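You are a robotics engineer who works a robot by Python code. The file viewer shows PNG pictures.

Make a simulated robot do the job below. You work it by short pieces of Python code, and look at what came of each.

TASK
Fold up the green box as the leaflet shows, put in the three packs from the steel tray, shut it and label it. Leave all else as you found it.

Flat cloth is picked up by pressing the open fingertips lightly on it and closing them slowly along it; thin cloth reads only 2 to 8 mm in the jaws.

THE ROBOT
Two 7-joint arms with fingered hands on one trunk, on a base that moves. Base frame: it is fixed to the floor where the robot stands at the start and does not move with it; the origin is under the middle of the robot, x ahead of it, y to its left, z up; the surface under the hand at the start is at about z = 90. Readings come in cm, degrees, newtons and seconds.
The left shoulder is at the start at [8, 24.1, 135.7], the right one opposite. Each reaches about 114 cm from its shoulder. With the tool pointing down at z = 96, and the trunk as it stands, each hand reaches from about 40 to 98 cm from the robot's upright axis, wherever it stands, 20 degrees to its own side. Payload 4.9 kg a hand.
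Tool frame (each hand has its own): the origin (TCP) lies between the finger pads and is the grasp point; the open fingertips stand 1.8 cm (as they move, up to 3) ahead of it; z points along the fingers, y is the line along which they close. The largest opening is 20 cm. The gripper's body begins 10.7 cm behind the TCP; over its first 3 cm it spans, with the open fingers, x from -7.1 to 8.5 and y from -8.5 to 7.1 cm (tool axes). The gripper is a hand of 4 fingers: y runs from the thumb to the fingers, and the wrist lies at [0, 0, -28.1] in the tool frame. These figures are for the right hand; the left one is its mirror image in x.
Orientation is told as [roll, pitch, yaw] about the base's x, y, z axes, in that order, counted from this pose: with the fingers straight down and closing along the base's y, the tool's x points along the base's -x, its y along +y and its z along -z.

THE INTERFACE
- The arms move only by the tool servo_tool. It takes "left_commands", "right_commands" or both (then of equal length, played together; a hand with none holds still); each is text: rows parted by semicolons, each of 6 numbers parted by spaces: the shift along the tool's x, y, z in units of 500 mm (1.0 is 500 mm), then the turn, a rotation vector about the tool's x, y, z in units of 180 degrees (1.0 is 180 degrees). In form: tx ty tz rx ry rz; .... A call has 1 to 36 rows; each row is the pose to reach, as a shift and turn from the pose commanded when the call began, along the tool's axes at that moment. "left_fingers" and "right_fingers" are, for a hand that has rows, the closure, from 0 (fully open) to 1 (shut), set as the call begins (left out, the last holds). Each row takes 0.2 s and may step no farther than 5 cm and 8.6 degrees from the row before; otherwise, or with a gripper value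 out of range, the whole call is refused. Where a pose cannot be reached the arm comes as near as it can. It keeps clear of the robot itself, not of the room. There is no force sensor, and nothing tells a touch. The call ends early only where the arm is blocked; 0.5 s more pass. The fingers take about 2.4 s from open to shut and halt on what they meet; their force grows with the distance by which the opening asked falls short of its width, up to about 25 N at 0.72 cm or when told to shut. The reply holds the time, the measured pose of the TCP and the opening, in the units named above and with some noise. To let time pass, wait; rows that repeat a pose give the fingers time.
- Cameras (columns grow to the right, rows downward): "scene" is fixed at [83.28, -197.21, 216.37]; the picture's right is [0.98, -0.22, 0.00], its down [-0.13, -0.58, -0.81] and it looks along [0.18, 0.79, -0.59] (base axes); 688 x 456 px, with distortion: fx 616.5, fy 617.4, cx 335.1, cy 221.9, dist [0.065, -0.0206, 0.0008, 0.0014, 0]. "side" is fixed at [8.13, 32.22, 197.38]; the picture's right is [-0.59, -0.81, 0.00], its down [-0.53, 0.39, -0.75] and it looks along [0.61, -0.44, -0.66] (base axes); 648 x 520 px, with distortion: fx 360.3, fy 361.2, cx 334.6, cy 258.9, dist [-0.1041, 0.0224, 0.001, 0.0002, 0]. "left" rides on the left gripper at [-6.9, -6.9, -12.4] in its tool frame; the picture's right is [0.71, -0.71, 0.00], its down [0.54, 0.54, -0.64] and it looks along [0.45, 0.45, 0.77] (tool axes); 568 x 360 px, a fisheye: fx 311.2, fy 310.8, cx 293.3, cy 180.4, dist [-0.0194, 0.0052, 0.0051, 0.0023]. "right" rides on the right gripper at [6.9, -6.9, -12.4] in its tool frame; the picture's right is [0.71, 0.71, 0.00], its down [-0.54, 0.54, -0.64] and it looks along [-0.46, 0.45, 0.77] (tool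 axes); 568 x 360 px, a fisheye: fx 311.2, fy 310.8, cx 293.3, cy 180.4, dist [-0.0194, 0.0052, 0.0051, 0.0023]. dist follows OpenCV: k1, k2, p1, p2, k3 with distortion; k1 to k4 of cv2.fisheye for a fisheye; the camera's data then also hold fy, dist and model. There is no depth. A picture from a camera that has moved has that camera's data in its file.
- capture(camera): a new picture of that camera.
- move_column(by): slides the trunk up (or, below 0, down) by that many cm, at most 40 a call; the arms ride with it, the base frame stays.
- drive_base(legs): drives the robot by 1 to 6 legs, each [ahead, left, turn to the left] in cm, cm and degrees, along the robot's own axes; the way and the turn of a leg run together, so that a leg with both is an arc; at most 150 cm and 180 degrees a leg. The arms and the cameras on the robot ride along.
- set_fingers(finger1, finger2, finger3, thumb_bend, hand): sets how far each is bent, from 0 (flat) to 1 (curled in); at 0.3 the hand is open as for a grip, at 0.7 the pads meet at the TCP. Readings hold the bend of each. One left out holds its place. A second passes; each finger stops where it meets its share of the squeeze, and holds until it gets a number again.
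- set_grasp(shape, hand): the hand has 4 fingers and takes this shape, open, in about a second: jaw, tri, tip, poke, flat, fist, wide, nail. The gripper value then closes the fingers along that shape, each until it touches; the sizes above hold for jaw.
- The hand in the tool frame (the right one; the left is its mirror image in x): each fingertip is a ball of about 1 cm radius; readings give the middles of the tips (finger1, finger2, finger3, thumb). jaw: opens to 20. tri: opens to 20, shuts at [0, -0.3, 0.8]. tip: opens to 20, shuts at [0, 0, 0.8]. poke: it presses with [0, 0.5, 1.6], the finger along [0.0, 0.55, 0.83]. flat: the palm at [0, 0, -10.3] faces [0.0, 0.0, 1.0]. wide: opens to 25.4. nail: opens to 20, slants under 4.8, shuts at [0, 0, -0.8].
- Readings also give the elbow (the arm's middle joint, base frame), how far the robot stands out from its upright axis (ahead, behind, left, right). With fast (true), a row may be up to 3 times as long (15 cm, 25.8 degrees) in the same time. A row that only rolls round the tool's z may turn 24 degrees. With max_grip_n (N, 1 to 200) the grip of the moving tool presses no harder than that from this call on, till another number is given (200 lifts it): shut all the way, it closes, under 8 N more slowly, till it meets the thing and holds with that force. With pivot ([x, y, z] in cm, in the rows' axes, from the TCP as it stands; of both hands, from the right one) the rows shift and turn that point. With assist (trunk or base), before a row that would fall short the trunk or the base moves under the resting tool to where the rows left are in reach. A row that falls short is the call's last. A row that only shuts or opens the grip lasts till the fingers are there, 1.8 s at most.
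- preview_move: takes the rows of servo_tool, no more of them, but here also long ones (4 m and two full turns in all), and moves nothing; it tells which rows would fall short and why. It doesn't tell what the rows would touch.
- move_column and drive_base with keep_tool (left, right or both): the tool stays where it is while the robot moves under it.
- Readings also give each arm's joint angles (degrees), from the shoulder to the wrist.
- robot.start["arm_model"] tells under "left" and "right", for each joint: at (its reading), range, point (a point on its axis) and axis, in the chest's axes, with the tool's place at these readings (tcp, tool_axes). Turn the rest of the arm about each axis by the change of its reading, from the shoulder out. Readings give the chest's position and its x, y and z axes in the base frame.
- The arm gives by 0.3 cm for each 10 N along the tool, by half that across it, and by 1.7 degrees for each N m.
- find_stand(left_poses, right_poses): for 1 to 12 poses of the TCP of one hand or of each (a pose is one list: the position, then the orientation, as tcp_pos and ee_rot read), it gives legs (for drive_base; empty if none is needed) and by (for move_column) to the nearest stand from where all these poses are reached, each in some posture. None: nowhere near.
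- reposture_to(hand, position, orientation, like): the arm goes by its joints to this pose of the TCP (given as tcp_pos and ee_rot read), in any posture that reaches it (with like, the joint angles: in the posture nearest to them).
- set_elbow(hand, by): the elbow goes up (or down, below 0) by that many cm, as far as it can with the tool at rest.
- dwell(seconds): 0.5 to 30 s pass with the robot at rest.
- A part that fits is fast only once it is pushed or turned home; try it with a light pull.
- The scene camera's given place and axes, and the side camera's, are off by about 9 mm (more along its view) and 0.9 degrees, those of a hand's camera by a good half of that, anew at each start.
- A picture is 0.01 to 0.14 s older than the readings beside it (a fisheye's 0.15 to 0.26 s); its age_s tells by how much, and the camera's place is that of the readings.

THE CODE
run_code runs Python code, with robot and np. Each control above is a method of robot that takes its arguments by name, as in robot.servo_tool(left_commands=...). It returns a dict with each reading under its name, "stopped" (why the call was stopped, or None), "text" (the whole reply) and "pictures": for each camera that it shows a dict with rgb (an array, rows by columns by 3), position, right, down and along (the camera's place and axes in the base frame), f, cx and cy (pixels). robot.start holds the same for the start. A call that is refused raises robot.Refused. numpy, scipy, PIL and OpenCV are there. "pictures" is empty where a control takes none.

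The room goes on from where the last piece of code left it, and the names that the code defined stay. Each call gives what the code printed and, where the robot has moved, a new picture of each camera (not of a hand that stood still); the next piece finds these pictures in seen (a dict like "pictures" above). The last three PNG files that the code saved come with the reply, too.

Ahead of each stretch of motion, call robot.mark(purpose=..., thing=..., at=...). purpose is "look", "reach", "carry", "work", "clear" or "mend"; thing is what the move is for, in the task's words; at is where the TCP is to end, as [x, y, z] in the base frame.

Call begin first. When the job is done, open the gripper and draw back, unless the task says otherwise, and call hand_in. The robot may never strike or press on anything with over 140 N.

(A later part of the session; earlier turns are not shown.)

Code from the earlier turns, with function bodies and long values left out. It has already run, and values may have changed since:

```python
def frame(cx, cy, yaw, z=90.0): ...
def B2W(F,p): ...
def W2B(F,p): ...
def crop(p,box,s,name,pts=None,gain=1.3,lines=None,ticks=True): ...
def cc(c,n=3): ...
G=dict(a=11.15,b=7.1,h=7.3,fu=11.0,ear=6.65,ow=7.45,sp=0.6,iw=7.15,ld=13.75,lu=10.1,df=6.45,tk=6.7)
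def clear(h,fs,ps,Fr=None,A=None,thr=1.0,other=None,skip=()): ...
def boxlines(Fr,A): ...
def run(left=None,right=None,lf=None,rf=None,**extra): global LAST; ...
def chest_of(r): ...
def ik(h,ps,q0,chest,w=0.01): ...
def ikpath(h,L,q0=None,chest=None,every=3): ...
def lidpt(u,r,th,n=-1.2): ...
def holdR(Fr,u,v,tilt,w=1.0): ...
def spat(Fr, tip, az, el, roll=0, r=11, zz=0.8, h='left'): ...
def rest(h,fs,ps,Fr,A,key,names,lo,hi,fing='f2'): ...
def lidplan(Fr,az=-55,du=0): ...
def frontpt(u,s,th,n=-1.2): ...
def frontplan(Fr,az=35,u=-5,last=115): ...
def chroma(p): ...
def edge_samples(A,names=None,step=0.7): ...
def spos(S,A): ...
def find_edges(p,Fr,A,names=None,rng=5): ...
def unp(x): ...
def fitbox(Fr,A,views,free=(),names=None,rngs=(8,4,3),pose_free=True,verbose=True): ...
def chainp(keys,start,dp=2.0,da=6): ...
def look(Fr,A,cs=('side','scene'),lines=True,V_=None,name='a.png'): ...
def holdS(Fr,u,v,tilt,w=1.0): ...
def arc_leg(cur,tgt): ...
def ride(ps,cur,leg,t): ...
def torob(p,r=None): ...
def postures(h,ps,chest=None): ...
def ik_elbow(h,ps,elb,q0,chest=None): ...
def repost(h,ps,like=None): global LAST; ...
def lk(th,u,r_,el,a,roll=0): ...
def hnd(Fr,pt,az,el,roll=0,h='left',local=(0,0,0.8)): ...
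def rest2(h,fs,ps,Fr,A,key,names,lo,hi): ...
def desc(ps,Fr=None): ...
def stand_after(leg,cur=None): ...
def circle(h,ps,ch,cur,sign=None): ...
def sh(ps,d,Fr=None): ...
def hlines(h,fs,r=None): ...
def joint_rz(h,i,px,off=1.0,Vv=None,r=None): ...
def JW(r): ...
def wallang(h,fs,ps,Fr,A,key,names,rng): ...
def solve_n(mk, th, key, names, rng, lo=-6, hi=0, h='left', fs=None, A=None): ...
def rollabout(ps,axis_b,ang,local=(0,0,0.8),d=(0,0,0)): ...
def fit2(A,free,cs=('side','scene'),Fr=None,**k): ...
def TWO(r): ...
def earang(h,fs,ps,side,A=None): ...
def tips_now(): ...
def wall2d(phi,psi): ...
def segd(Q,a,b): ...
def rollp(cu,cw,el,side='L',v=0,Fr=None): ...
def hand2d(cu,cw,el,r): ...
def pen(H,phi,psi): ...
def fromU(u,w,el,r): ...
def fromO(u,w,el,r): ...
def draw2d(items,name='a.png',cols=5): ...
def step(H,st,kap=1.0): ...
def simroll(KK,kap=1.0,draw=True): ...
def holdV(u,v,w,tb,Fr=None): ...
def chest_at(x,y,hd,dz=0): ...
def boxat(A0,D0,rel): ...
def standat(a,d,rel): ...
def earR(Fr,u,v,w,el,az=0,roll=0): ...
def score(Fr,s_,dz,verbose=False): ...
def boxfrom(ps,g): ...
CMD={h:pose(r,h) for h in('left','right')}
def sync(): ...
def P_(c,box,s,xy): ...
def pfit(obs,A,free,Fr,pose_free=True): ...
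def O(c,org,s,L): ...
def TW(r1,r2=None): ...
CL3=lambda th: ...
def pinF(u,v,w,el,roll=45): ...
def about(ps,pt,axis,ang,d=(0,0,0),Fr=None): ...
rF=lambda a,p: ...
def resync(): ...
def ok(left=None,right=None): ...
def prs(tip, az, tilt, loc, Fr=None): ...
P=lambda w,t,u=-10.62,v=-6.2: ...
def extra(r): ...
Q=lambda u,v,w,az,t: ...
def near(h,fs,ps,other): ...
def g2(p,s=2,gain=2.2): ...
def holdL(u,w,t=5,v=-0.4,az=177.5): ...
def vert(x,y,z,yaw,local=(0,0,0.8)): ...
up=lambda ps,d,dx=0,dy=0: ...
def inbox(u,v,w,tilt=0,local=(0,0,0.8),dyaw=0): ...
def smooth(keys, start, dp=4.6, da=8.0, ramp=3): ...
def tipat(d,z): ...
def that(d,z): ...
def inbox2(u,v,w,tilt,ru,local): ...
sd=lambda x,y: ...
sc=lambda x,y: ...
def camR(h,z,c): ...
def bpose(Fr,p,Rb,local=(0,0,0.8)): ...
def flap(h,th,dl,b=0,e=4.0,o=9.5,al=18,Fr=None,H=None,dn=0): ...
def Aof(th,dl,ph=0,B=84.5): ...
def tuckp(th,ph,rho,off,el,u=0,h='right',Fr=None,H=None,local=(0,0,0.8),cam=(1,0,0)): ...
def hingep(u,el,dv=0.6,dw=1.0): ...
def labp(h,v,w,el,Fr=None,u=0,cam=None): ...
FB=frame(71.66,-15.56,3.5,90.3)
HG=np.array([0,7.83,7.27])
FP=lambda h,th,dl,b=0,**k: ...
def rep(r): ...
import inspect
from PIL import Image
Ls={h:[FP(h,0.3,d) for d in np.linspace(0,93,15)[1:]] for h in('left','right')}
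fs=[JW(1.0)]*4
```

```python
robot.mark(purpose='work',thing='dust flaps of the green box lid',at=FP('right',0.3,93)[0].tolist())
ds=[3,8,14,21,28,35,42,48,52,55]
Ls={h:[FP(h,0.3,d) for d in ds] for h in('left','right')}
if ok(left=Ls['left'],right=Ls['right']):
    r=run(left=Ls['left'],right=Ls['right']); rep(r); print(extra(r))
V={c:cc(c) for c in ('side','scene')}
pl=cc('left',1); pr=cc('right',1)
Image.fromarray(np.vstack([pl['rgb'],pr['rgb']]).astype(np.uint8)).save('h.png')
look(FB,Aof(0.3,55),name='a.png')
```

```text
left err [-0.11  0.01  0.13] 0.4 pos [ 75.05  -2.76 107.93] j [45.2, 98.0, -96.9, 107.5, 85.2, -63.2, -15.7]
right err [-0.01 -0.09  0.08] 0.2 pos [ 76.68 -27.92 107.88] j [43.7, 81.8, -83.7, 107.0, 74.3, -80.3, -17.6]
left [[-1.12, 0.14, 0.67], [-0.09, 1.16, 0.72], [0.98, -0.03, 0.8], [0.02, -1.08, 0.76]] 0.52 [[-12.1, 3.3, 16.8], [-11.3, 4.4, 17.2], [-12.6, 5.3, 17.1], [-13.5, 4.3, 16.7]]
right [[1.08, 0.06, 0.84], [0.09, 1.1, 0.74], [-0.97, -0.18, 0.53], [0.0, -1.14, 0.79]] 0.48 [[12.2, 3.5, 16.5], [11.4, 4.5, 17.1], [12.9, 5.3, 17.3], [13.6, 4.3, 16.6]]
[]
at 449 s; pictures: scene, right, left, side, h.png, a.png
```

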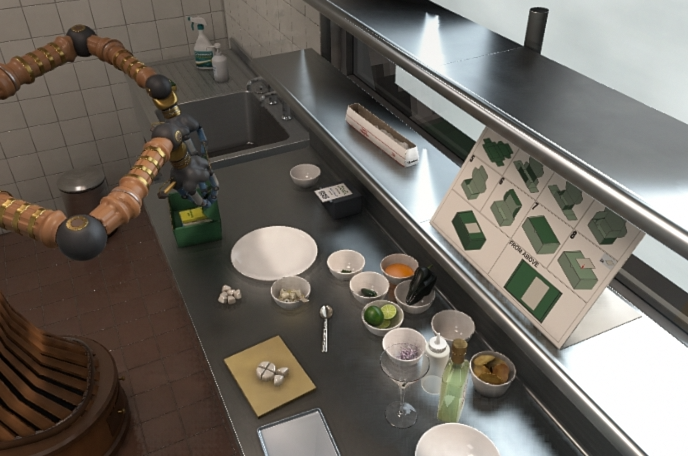

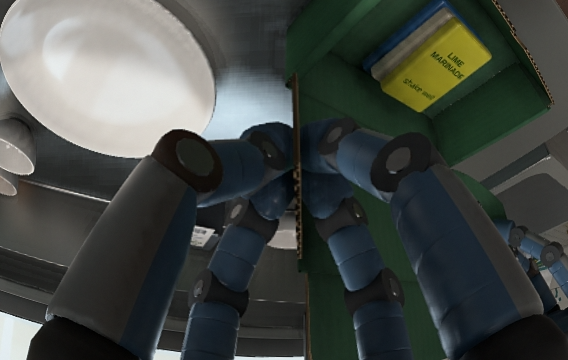

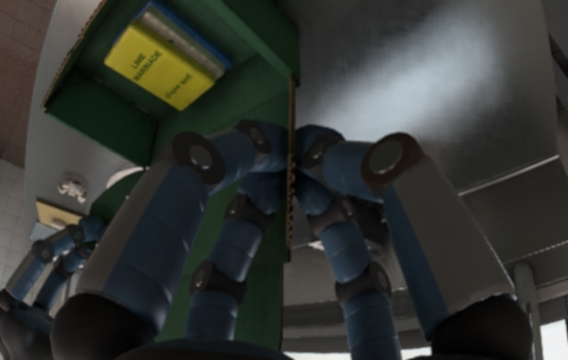

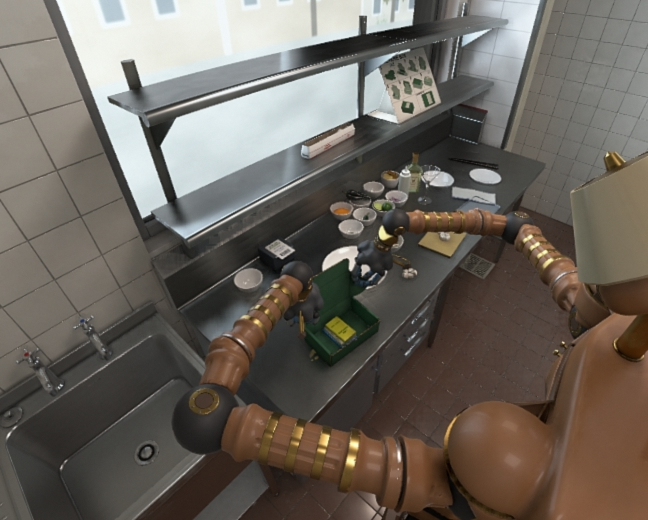

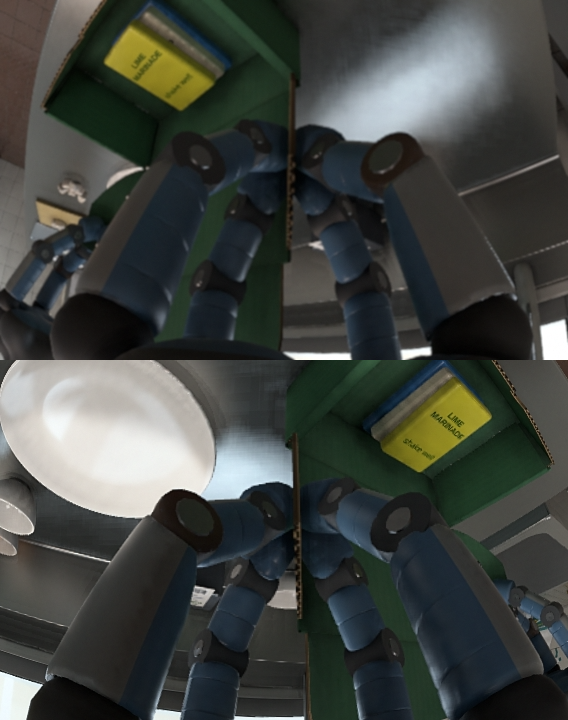

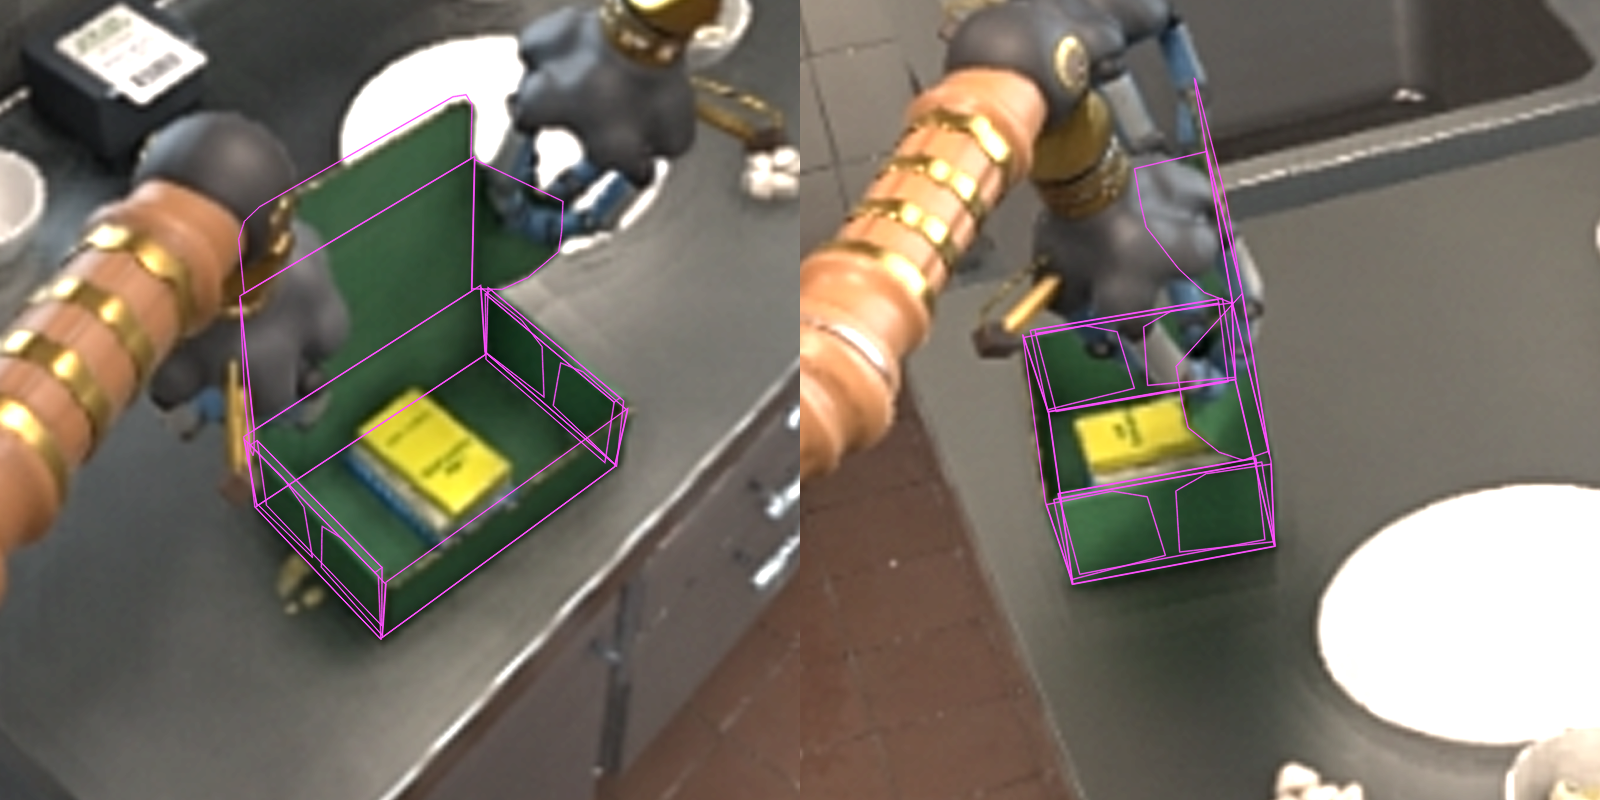

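```python
ds=[58,64,71,78,85,90,94,96]
Ls={h:[FP(h,0.3,d) for d in ds] for h in('left','right')}
if ok(left=Ls['left'],right=Ls['right']):
    r=run(left=Ls['left'],right=Ls['right']); rep(r); print(extra(r))
V={c:cc(c) for c in ('side','scene')}
pl=cc('left',2); pr=cc('right',2)
A=Aof(0.3,96)
ims=[crop(p,(130,0,450,300),2.5,None,None,1.8,boxlines(FB,A)) for p in (pl,pr)]
Image.fromarray(np.hstack(ims)).save('h.png')
ims=[crop(p,(130,0,450,300),2.5,None,None,2.2) for p in (pl,pr)]
Image.fromarray(np.hstack(ims)).save('h2.png')
look(FB,A,name='a.png')
```

```text
left err [-0.12  0.19  0.05] 0.3 pos [ 74.47  -5.52 107.85] j [35.9, 101.2, -99.3, 108.9, 76.9, -73.9, 37.2]
right err [-0.01 -0.15  0.22] 0.2 pos [ 75.76 -25.13 108.02] j [34.5, 82.7, -84.4, 108.1, 64.4, -93.3, 32.0]
left [[-1.12, 0.14, 0.67], [-0.09, 1.16, 0.72], [0.98, -0.18, 0.7], [0.05, -1.07, 0.84]] 0.49 [[-8.9, 3.1, 16.7], [-9.1, 4.5, 17.1], [-10.7, 4.1, 17.1], [-10.6, 3.0, 16.5]]
right [[1.09, 0.0, 0.78], [0.09, 1.1, 0.74], [-0.97, -0.18, 0.53], [0.0, -1.14, 0.79]] 0.49 [[9.0, 3.1, 16.7], [9.1, 4.5, 17.3], [10.7, 4.1, 17.4], [10.6, 2.9, 16.7]]
[]
at 451 s; pictures: scene, right, left, side, h.png, h2.png, a.png
```

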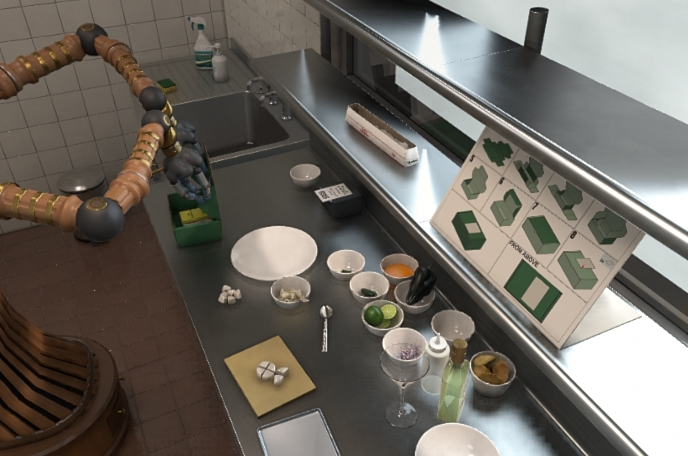

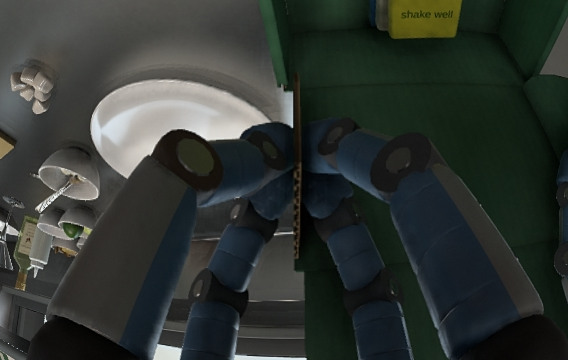

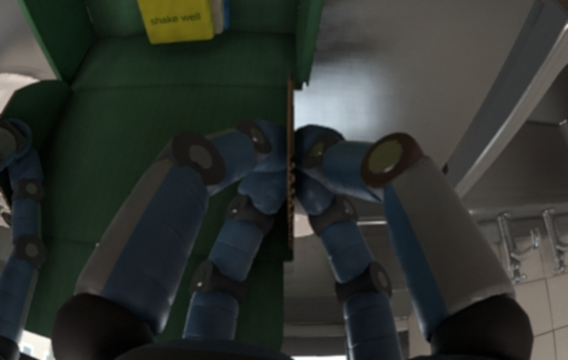

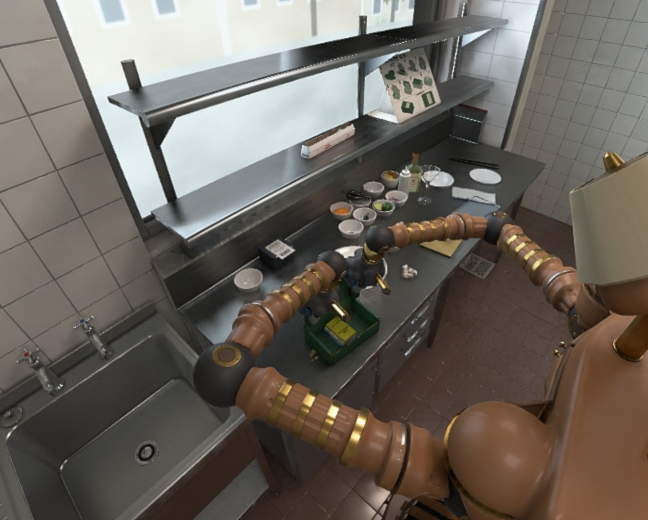

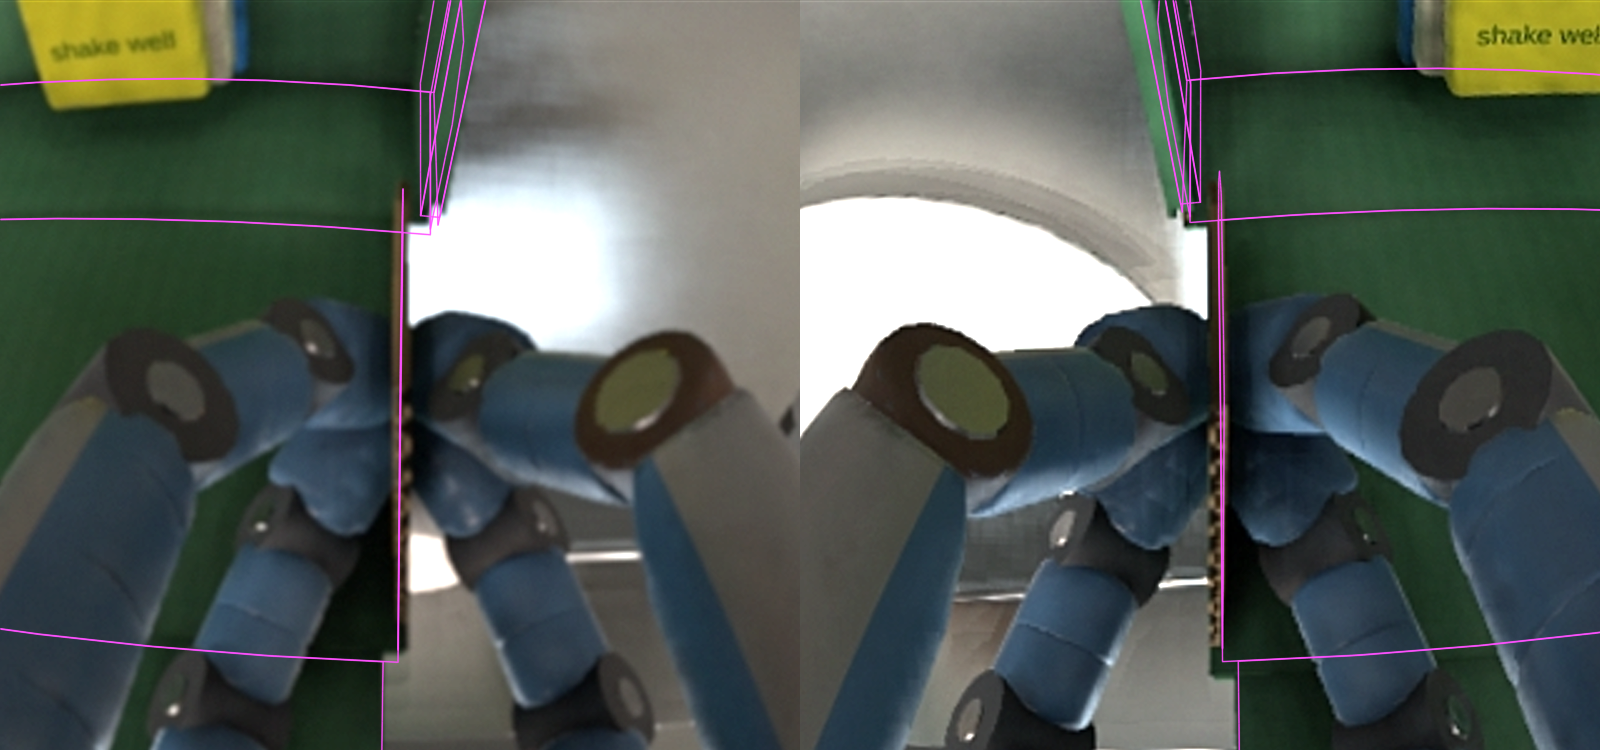

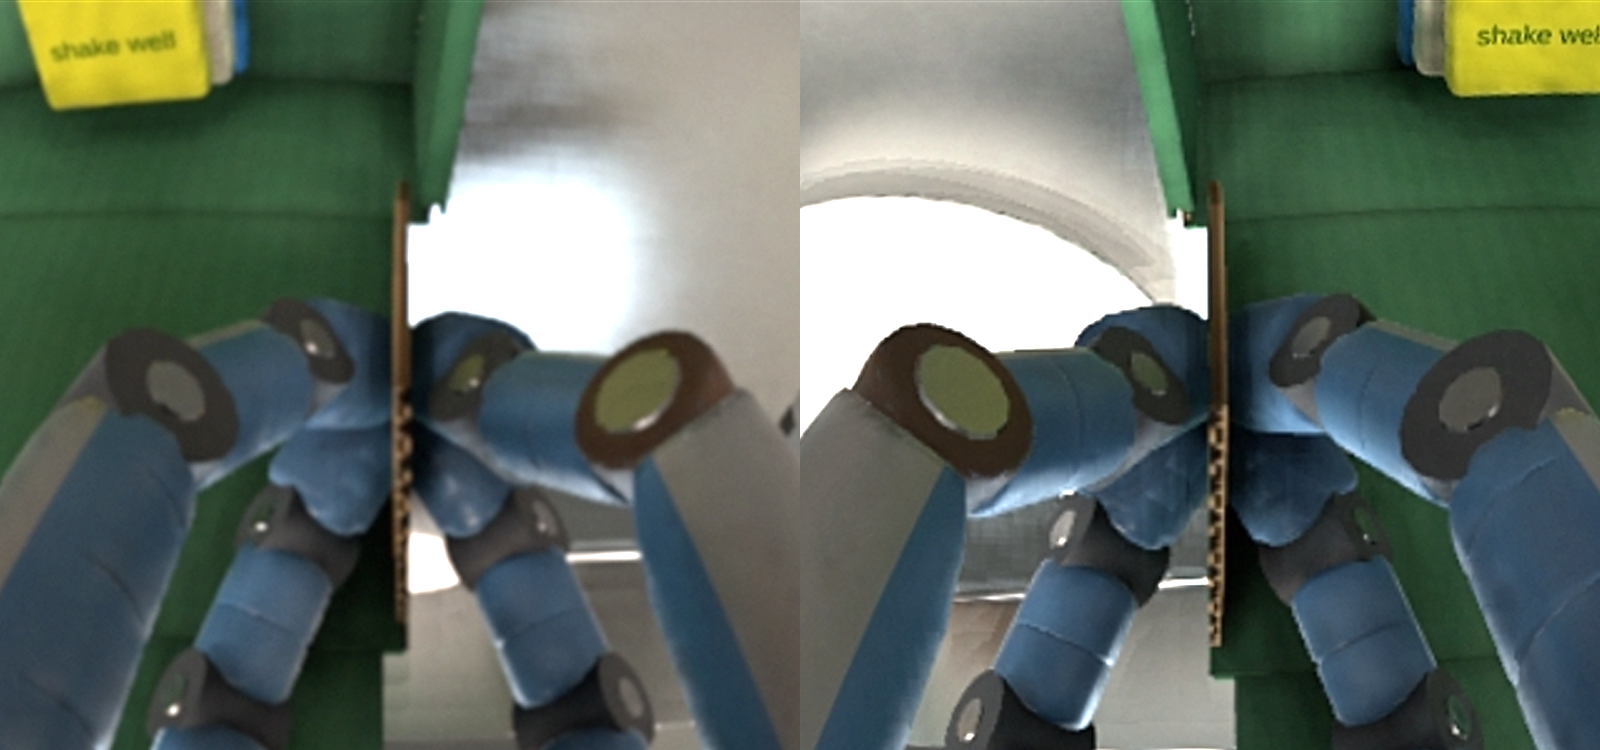

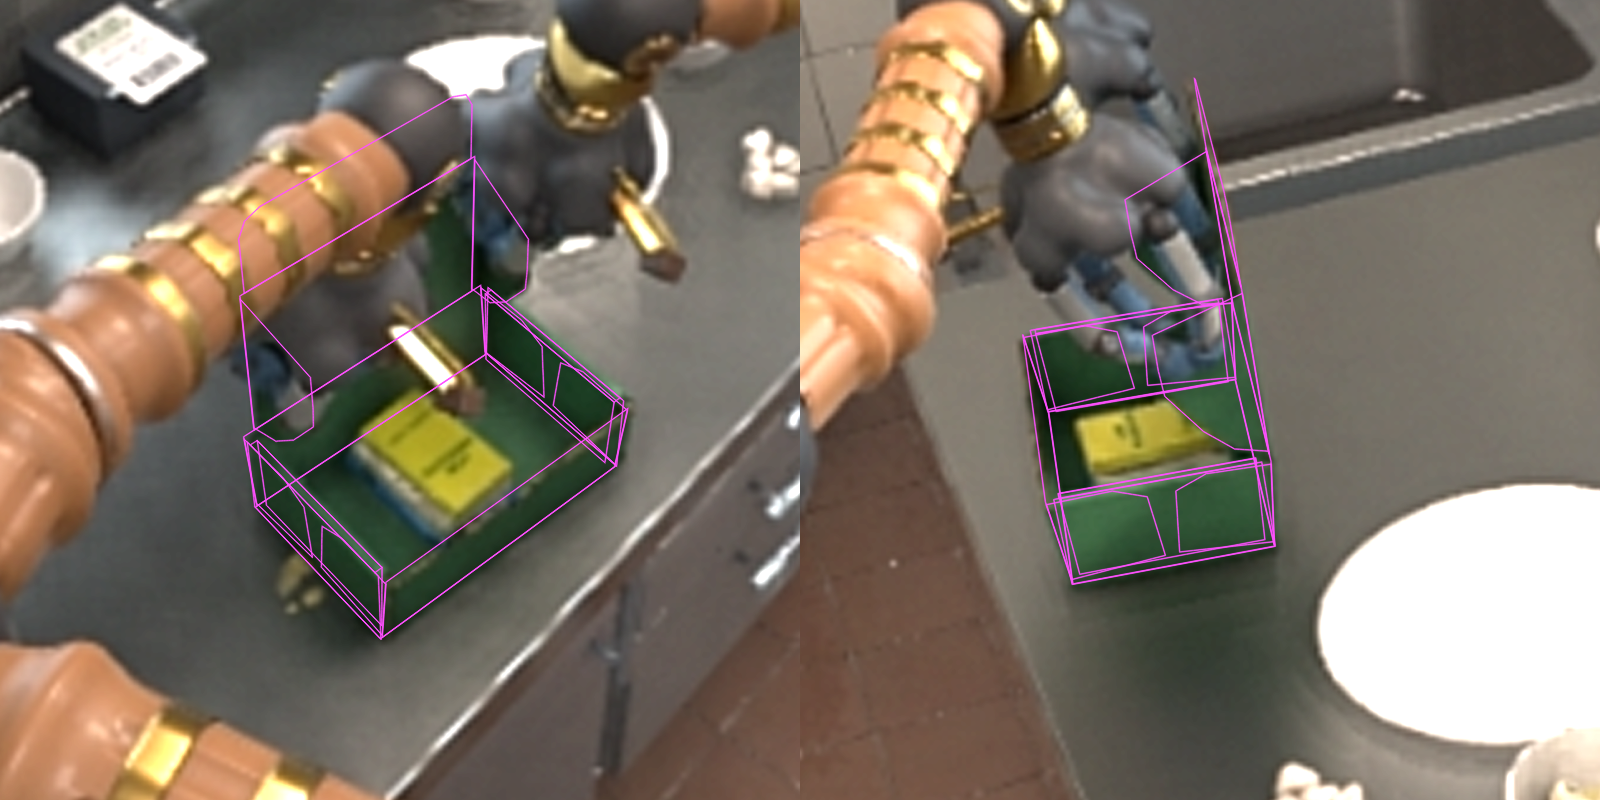

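```python
A=Aof(0.3,96)
ims=[]
for c,box in (('side',(290,290,390,390)),('scene',(150,170,250,270))):
    ims.append(crop(V[c],box,8,None,None,2.0,boxlines(FB,A)))
Image.fromarray(np.hstack(ims)).save('a.png')
ims=[]
for c,box in (('side',(290,290,390,390)),('scene',(150,170,250,270))):
    ims.append(crop(V[c],box,8,None,None,2.0))
Image.fromarray(np.hstack(ims)).save('b.png')
```

```text
at 451 s; pictures: a.png, b.png
```

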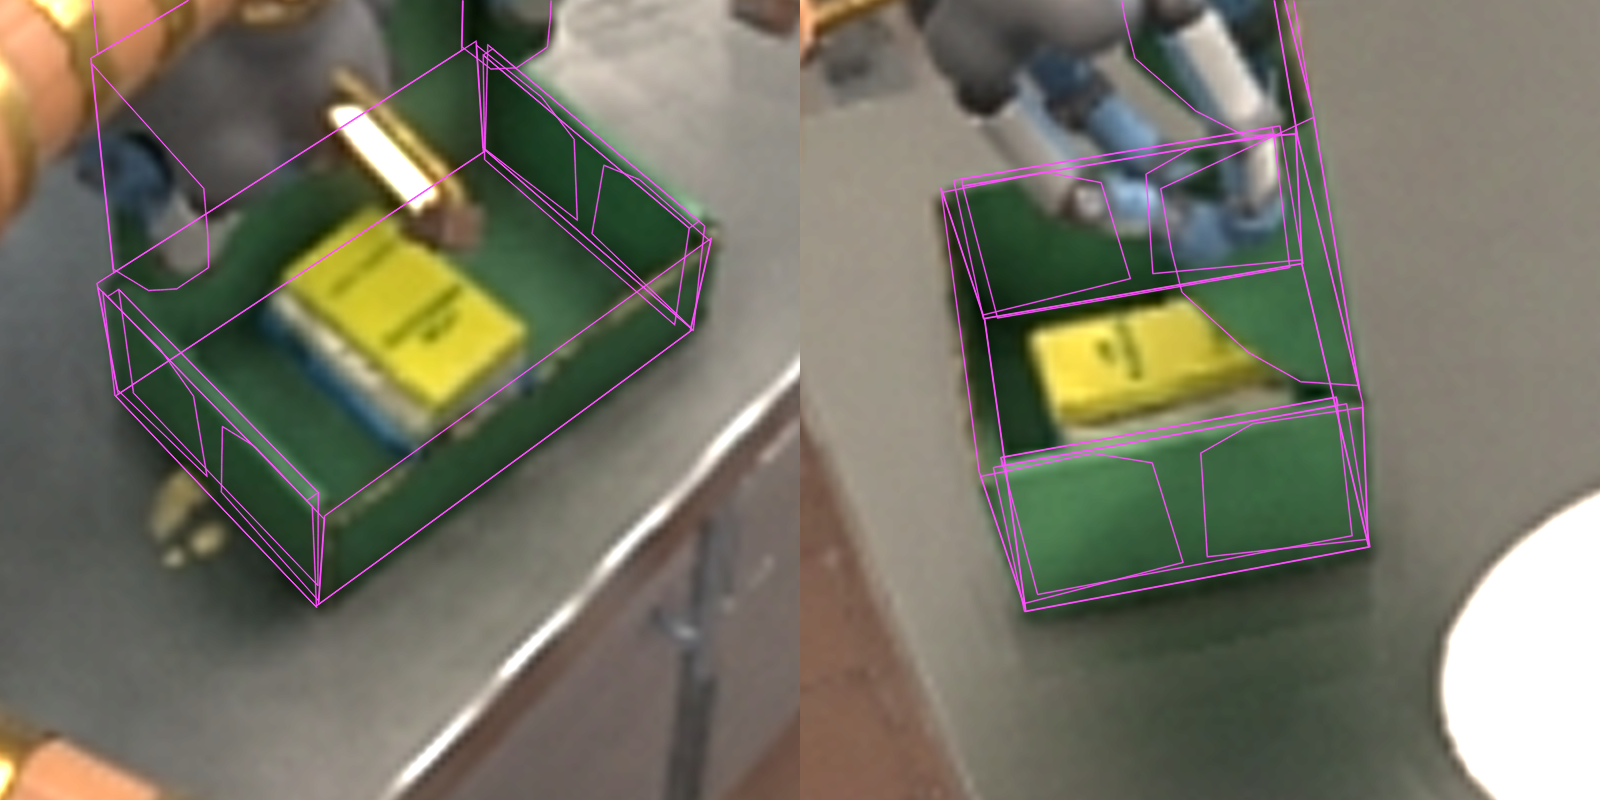

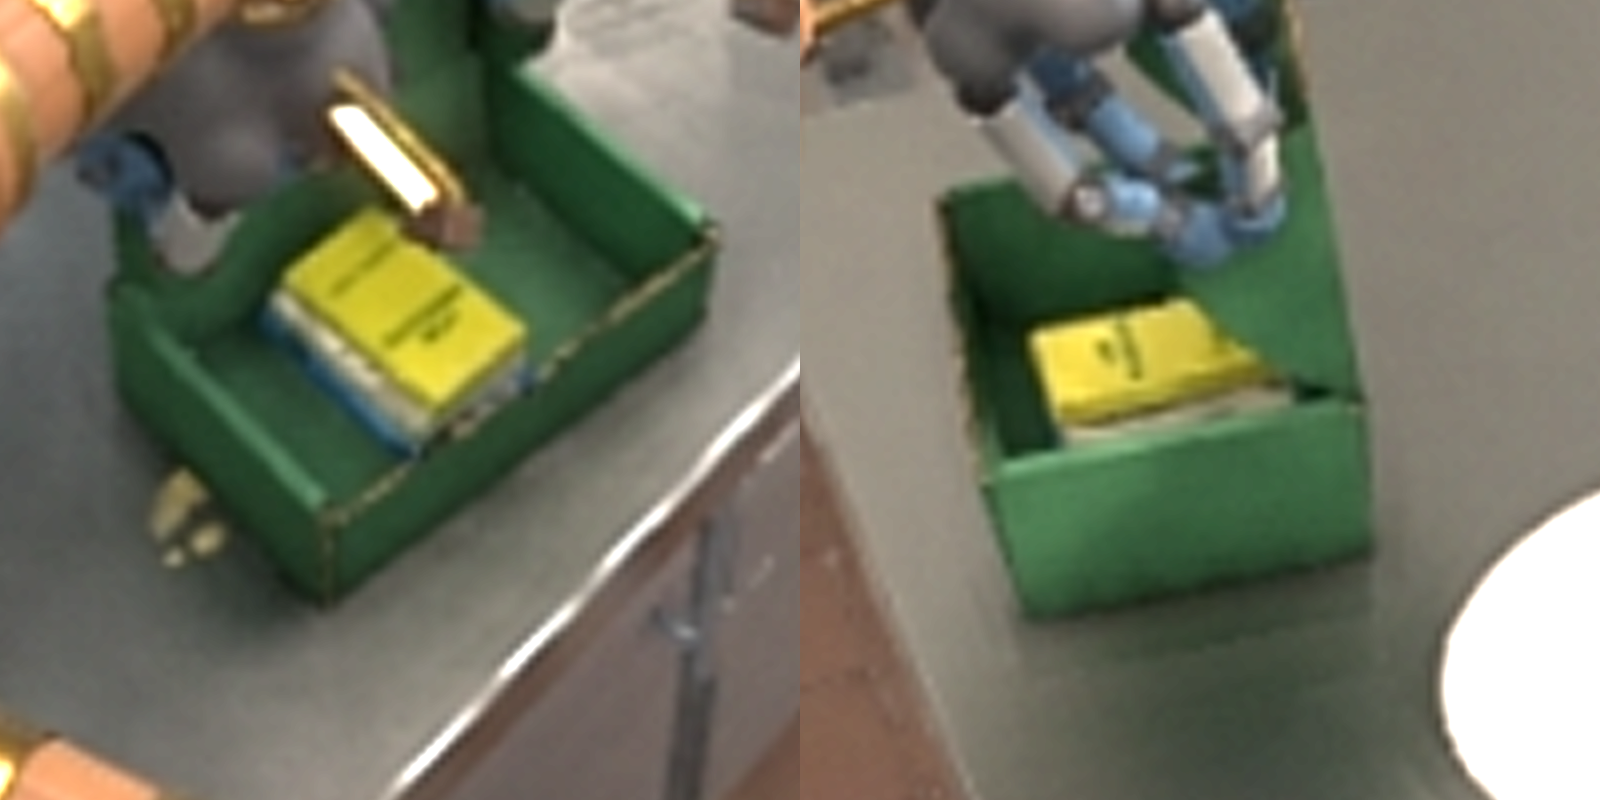

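```python
F1,A1=fit2(A,[],names=['F','oL','oR','sL','sR'],rngs=(4,3,2))
print(W2B(FB,F1['o']),F1['yaw'])
obs=O('side',(290,290),8,[((328,604),('F',0)),((330,520),('F',3)),((716,234),('F',2)),((705,320),('F',1)),((112,285),('B',3))])+O('scene',(150,170),8,[((226,617),('base',1)),((572,553),('base',2)),((565,402),('B',2)),((180,482),('F',2)),((140,205),('F',3))])
F2,A2=pfit(obs,A,['F','B'],FB)
print(W2B(FB,F2['o']),F2['yaw'])
```

```text
fit [92, 90] med 0.38 [ 71.59 -15.98   4.36] {}
[ 0.41 -0.09  0.  ] 4.355688066764532
[ 71.59 -15.97   4.15] {'F': np.float64(85.1), 'B': np.float64(85.2)}
[[0.09, -0.14], [0.28, -0.33], [0.09, -0.12], [-0.39, 0.23], [-0.24, -0.08], [0.05, 0.02], [-0.08, -0.1], [-0.14, 0.18], [0.03, -0.18], [-0.16, -0.52]]
[ 0.4  -0.09  0.  ] 4.154070082215813
at 451 s; pictures: none, as the robot has not moved
```

```python
FB0=FB
FB=frame(71.6,-15.88,4.1,FB0['o'][2])
hp=B2W(FB,HG); ax=FB['R'][:,0]
C0={h:CMD[h] for h in CMD}
def tl(h,th): return about(C0[h],hp,ax,th-0.3)
print(W2B(FB,tl('left',45)[0]),W2B(FB,FP('left',45,96)[0]))
print(W2B(FB,tl('right',45)[0]),W2B(FB,FP('right',45,96)[0]))
ths=[2,6,11,16,20,23]
Ls={h:[tl(h,t) for t in ths] for h in('left','right')}
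full={h:[tl(h,t) for t in ths+[28,34,40,46]] for h in('left','right')}
robot.mark(purpose='work',thing='lid of the green box',at=full['right'][-1][0].tolist())
if ok(left=full['left'],right=full['right']):
    r=run(left=Ls['left'],right=Ls['right']); rep(r); print(extra(r))
V={c:cc(c) for c in ('side','scene')}
pl=cc('left',2); pr=cc('right',2)
A=Aof(23,96)
ims=[crop(p,(130,0,450,300),2.5,None,None,2.2) for p in (pl,pr)]
Image.fromarray(np.hstack(ims)).save('h2.png')
look(FB,A,name='a.png')
```

```text
[ 71.56   9.55 -21.07] [-9.65 -2.42 11.51]
[85.31  8.95 -7.53] [ 9.65 -2.42 11.51]
PREVIEW: left hand would fall short: row 8, 9, 10 (row 8: the arm is stretched; short by 9.2 cm and 4.0 degrees; no clear posture reaches the last pose from here; it does with the base 21.2 cm ahead and -21.2 to the left and the trunk moved by -15.0; with assist the robot looks for a place from which the rows are in reach)
left fingertips at the last pose, as now bent (base frame): [[86.2, -89.9, 69.2], [87.5, -89.4, 69.5], [87.2, -88.3, 68.3], [86.0, -88.9, 67.9]]
right fingertips at the last pose, as now bent (base frame): [[86.6, -102.3, 81.7], [87.9, -101.8, 82.2], [87.7, -102.9, 83.4], [86.5, -103
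at 451 s; pictures: scene, side, h2.png, a.png
```

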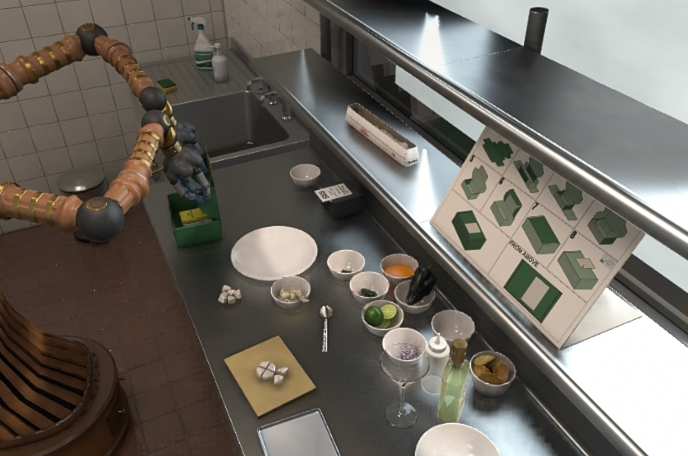

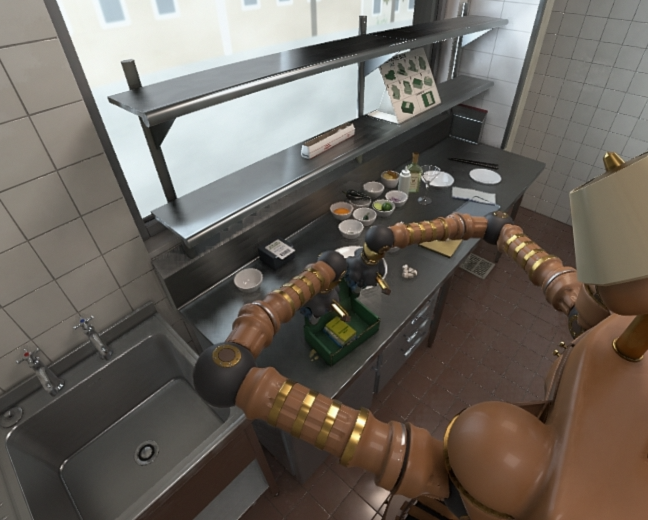

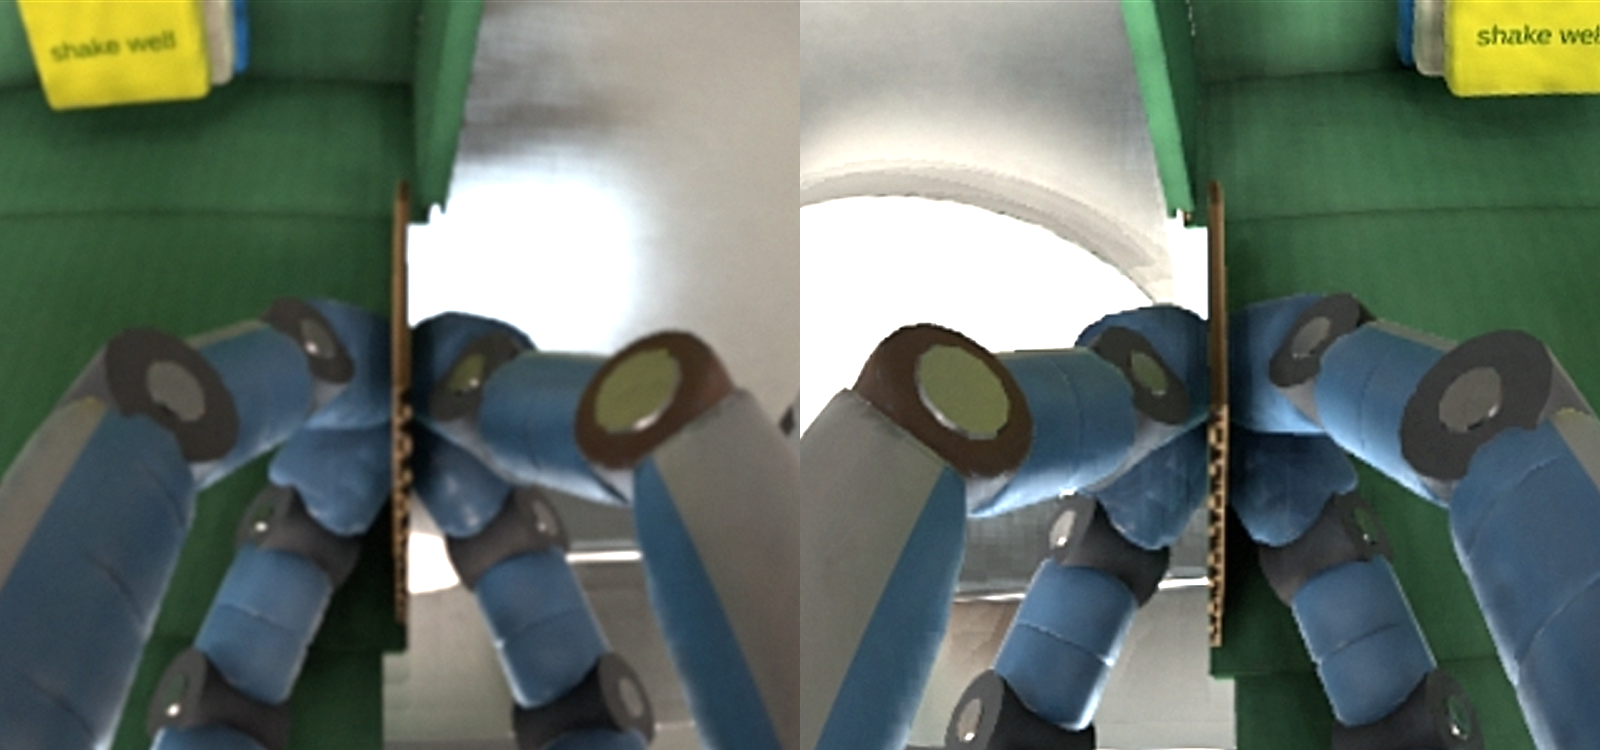

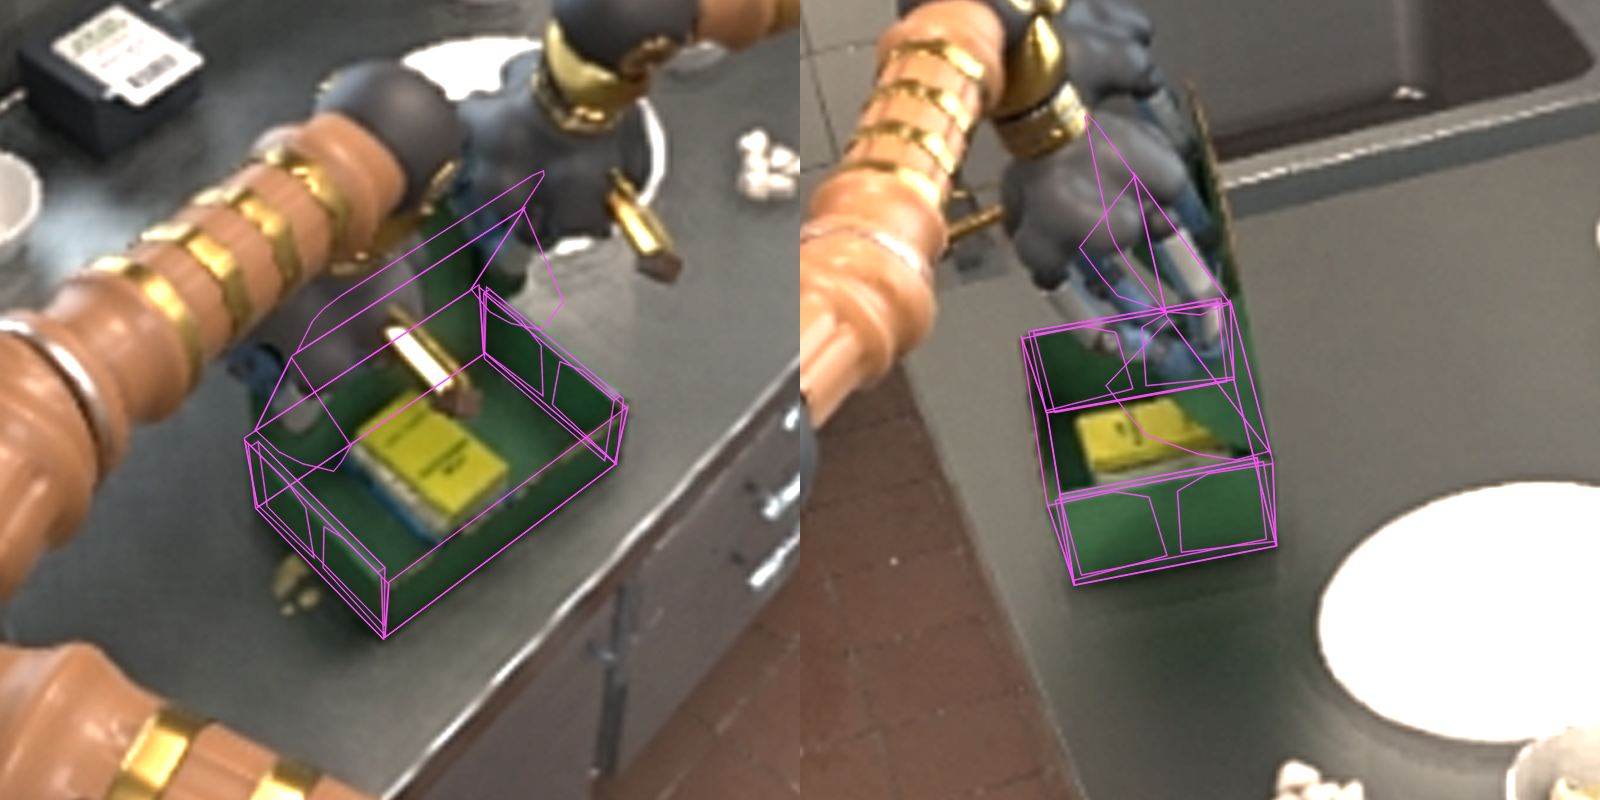

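```python
def tl(h,th): return about(C0[h],HG,[1,0,0],th-0.3)
for h in('left','right'): print(W2B(FB,tl(h,45)[0]),W2B(FB,FP(h,45,96)[0]))
ths=[2,6,11,16,20,23]
Ls={h:[tl(h,t) for t in ths] for h in('left','right')}
full={h:[tl(h,t) for t in ths+[28,34,40,46]] for h in('left','right')}
robot.mark(purpose='work',thing='lid of the green box',at=full['right'][-1][0].tolist())
good=all(np.linalg.norm(tl(h,45)[0]-FP(h,45,96)[0])<0.7 for h in('left','right'))
if good and ok(left=full['left'],right=full['right']):
    r=run(left=Ls['left'],right=Ls['right']); rep(r); print(extra(r))
V={c:cc(c) for c in ('side','scene')}
pl=cc('left',2); pr=cc('right',2)
A=Aof(23,96)
ims=[crop(p,(130,0,450,300),2.5,None,None,2.2) for p in (pl,pr)]
Image.fromarray(np.hstack(ims)).save('h2.png')
look(FB,A,name='a.png')
```

```text
[-9.93 -2.29 11.64] [-9.65 -2.42 11.51]
[ 9.37 -2.44 11.5 ] [ 9.65 -2.42 11.51]
left err [-0.01  0.06  0.03] 0.2 pos [ 70.96  -5.91 105.45] j [37.5, 99.4, -108.2, 127.9, 41.8, -77.2, 64.1]
right err [-0.07 -0.17 -0.01] 0.3 pos [ 72.1  -25.41 105.33] j [40.2, 79.1, -96.3, 127.1, 34.3, -91.2, 48.1]
left [[-1.12, 0.14, 0.67], [-0.09, 1.16, 0.72], [0.98, -0.18, 0.7], [0.0, -0.99, 0.81]] 0.48 [[-9.1, 0.1, 14.2], [-9.2, 1.2, 15.2], [-10.9, 0.9, 15.0], [-10.7, 0.1, 14.1]]
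right [[1.09, 0.0, 0.78], [0.11, 1.1, 0.79], [-0.97, -0.18, 0.53], [0.0, -1.14, 0.79]] 0.54 [[8.7, -0.1, 14.0], [8.8, 1.0, 15.0], [10.4, 0.5, 15.0], [10.3, -0.3, 13.9]]
[]
at 453 s; pictures: scene, right, left, side, h2.png, a.png
```

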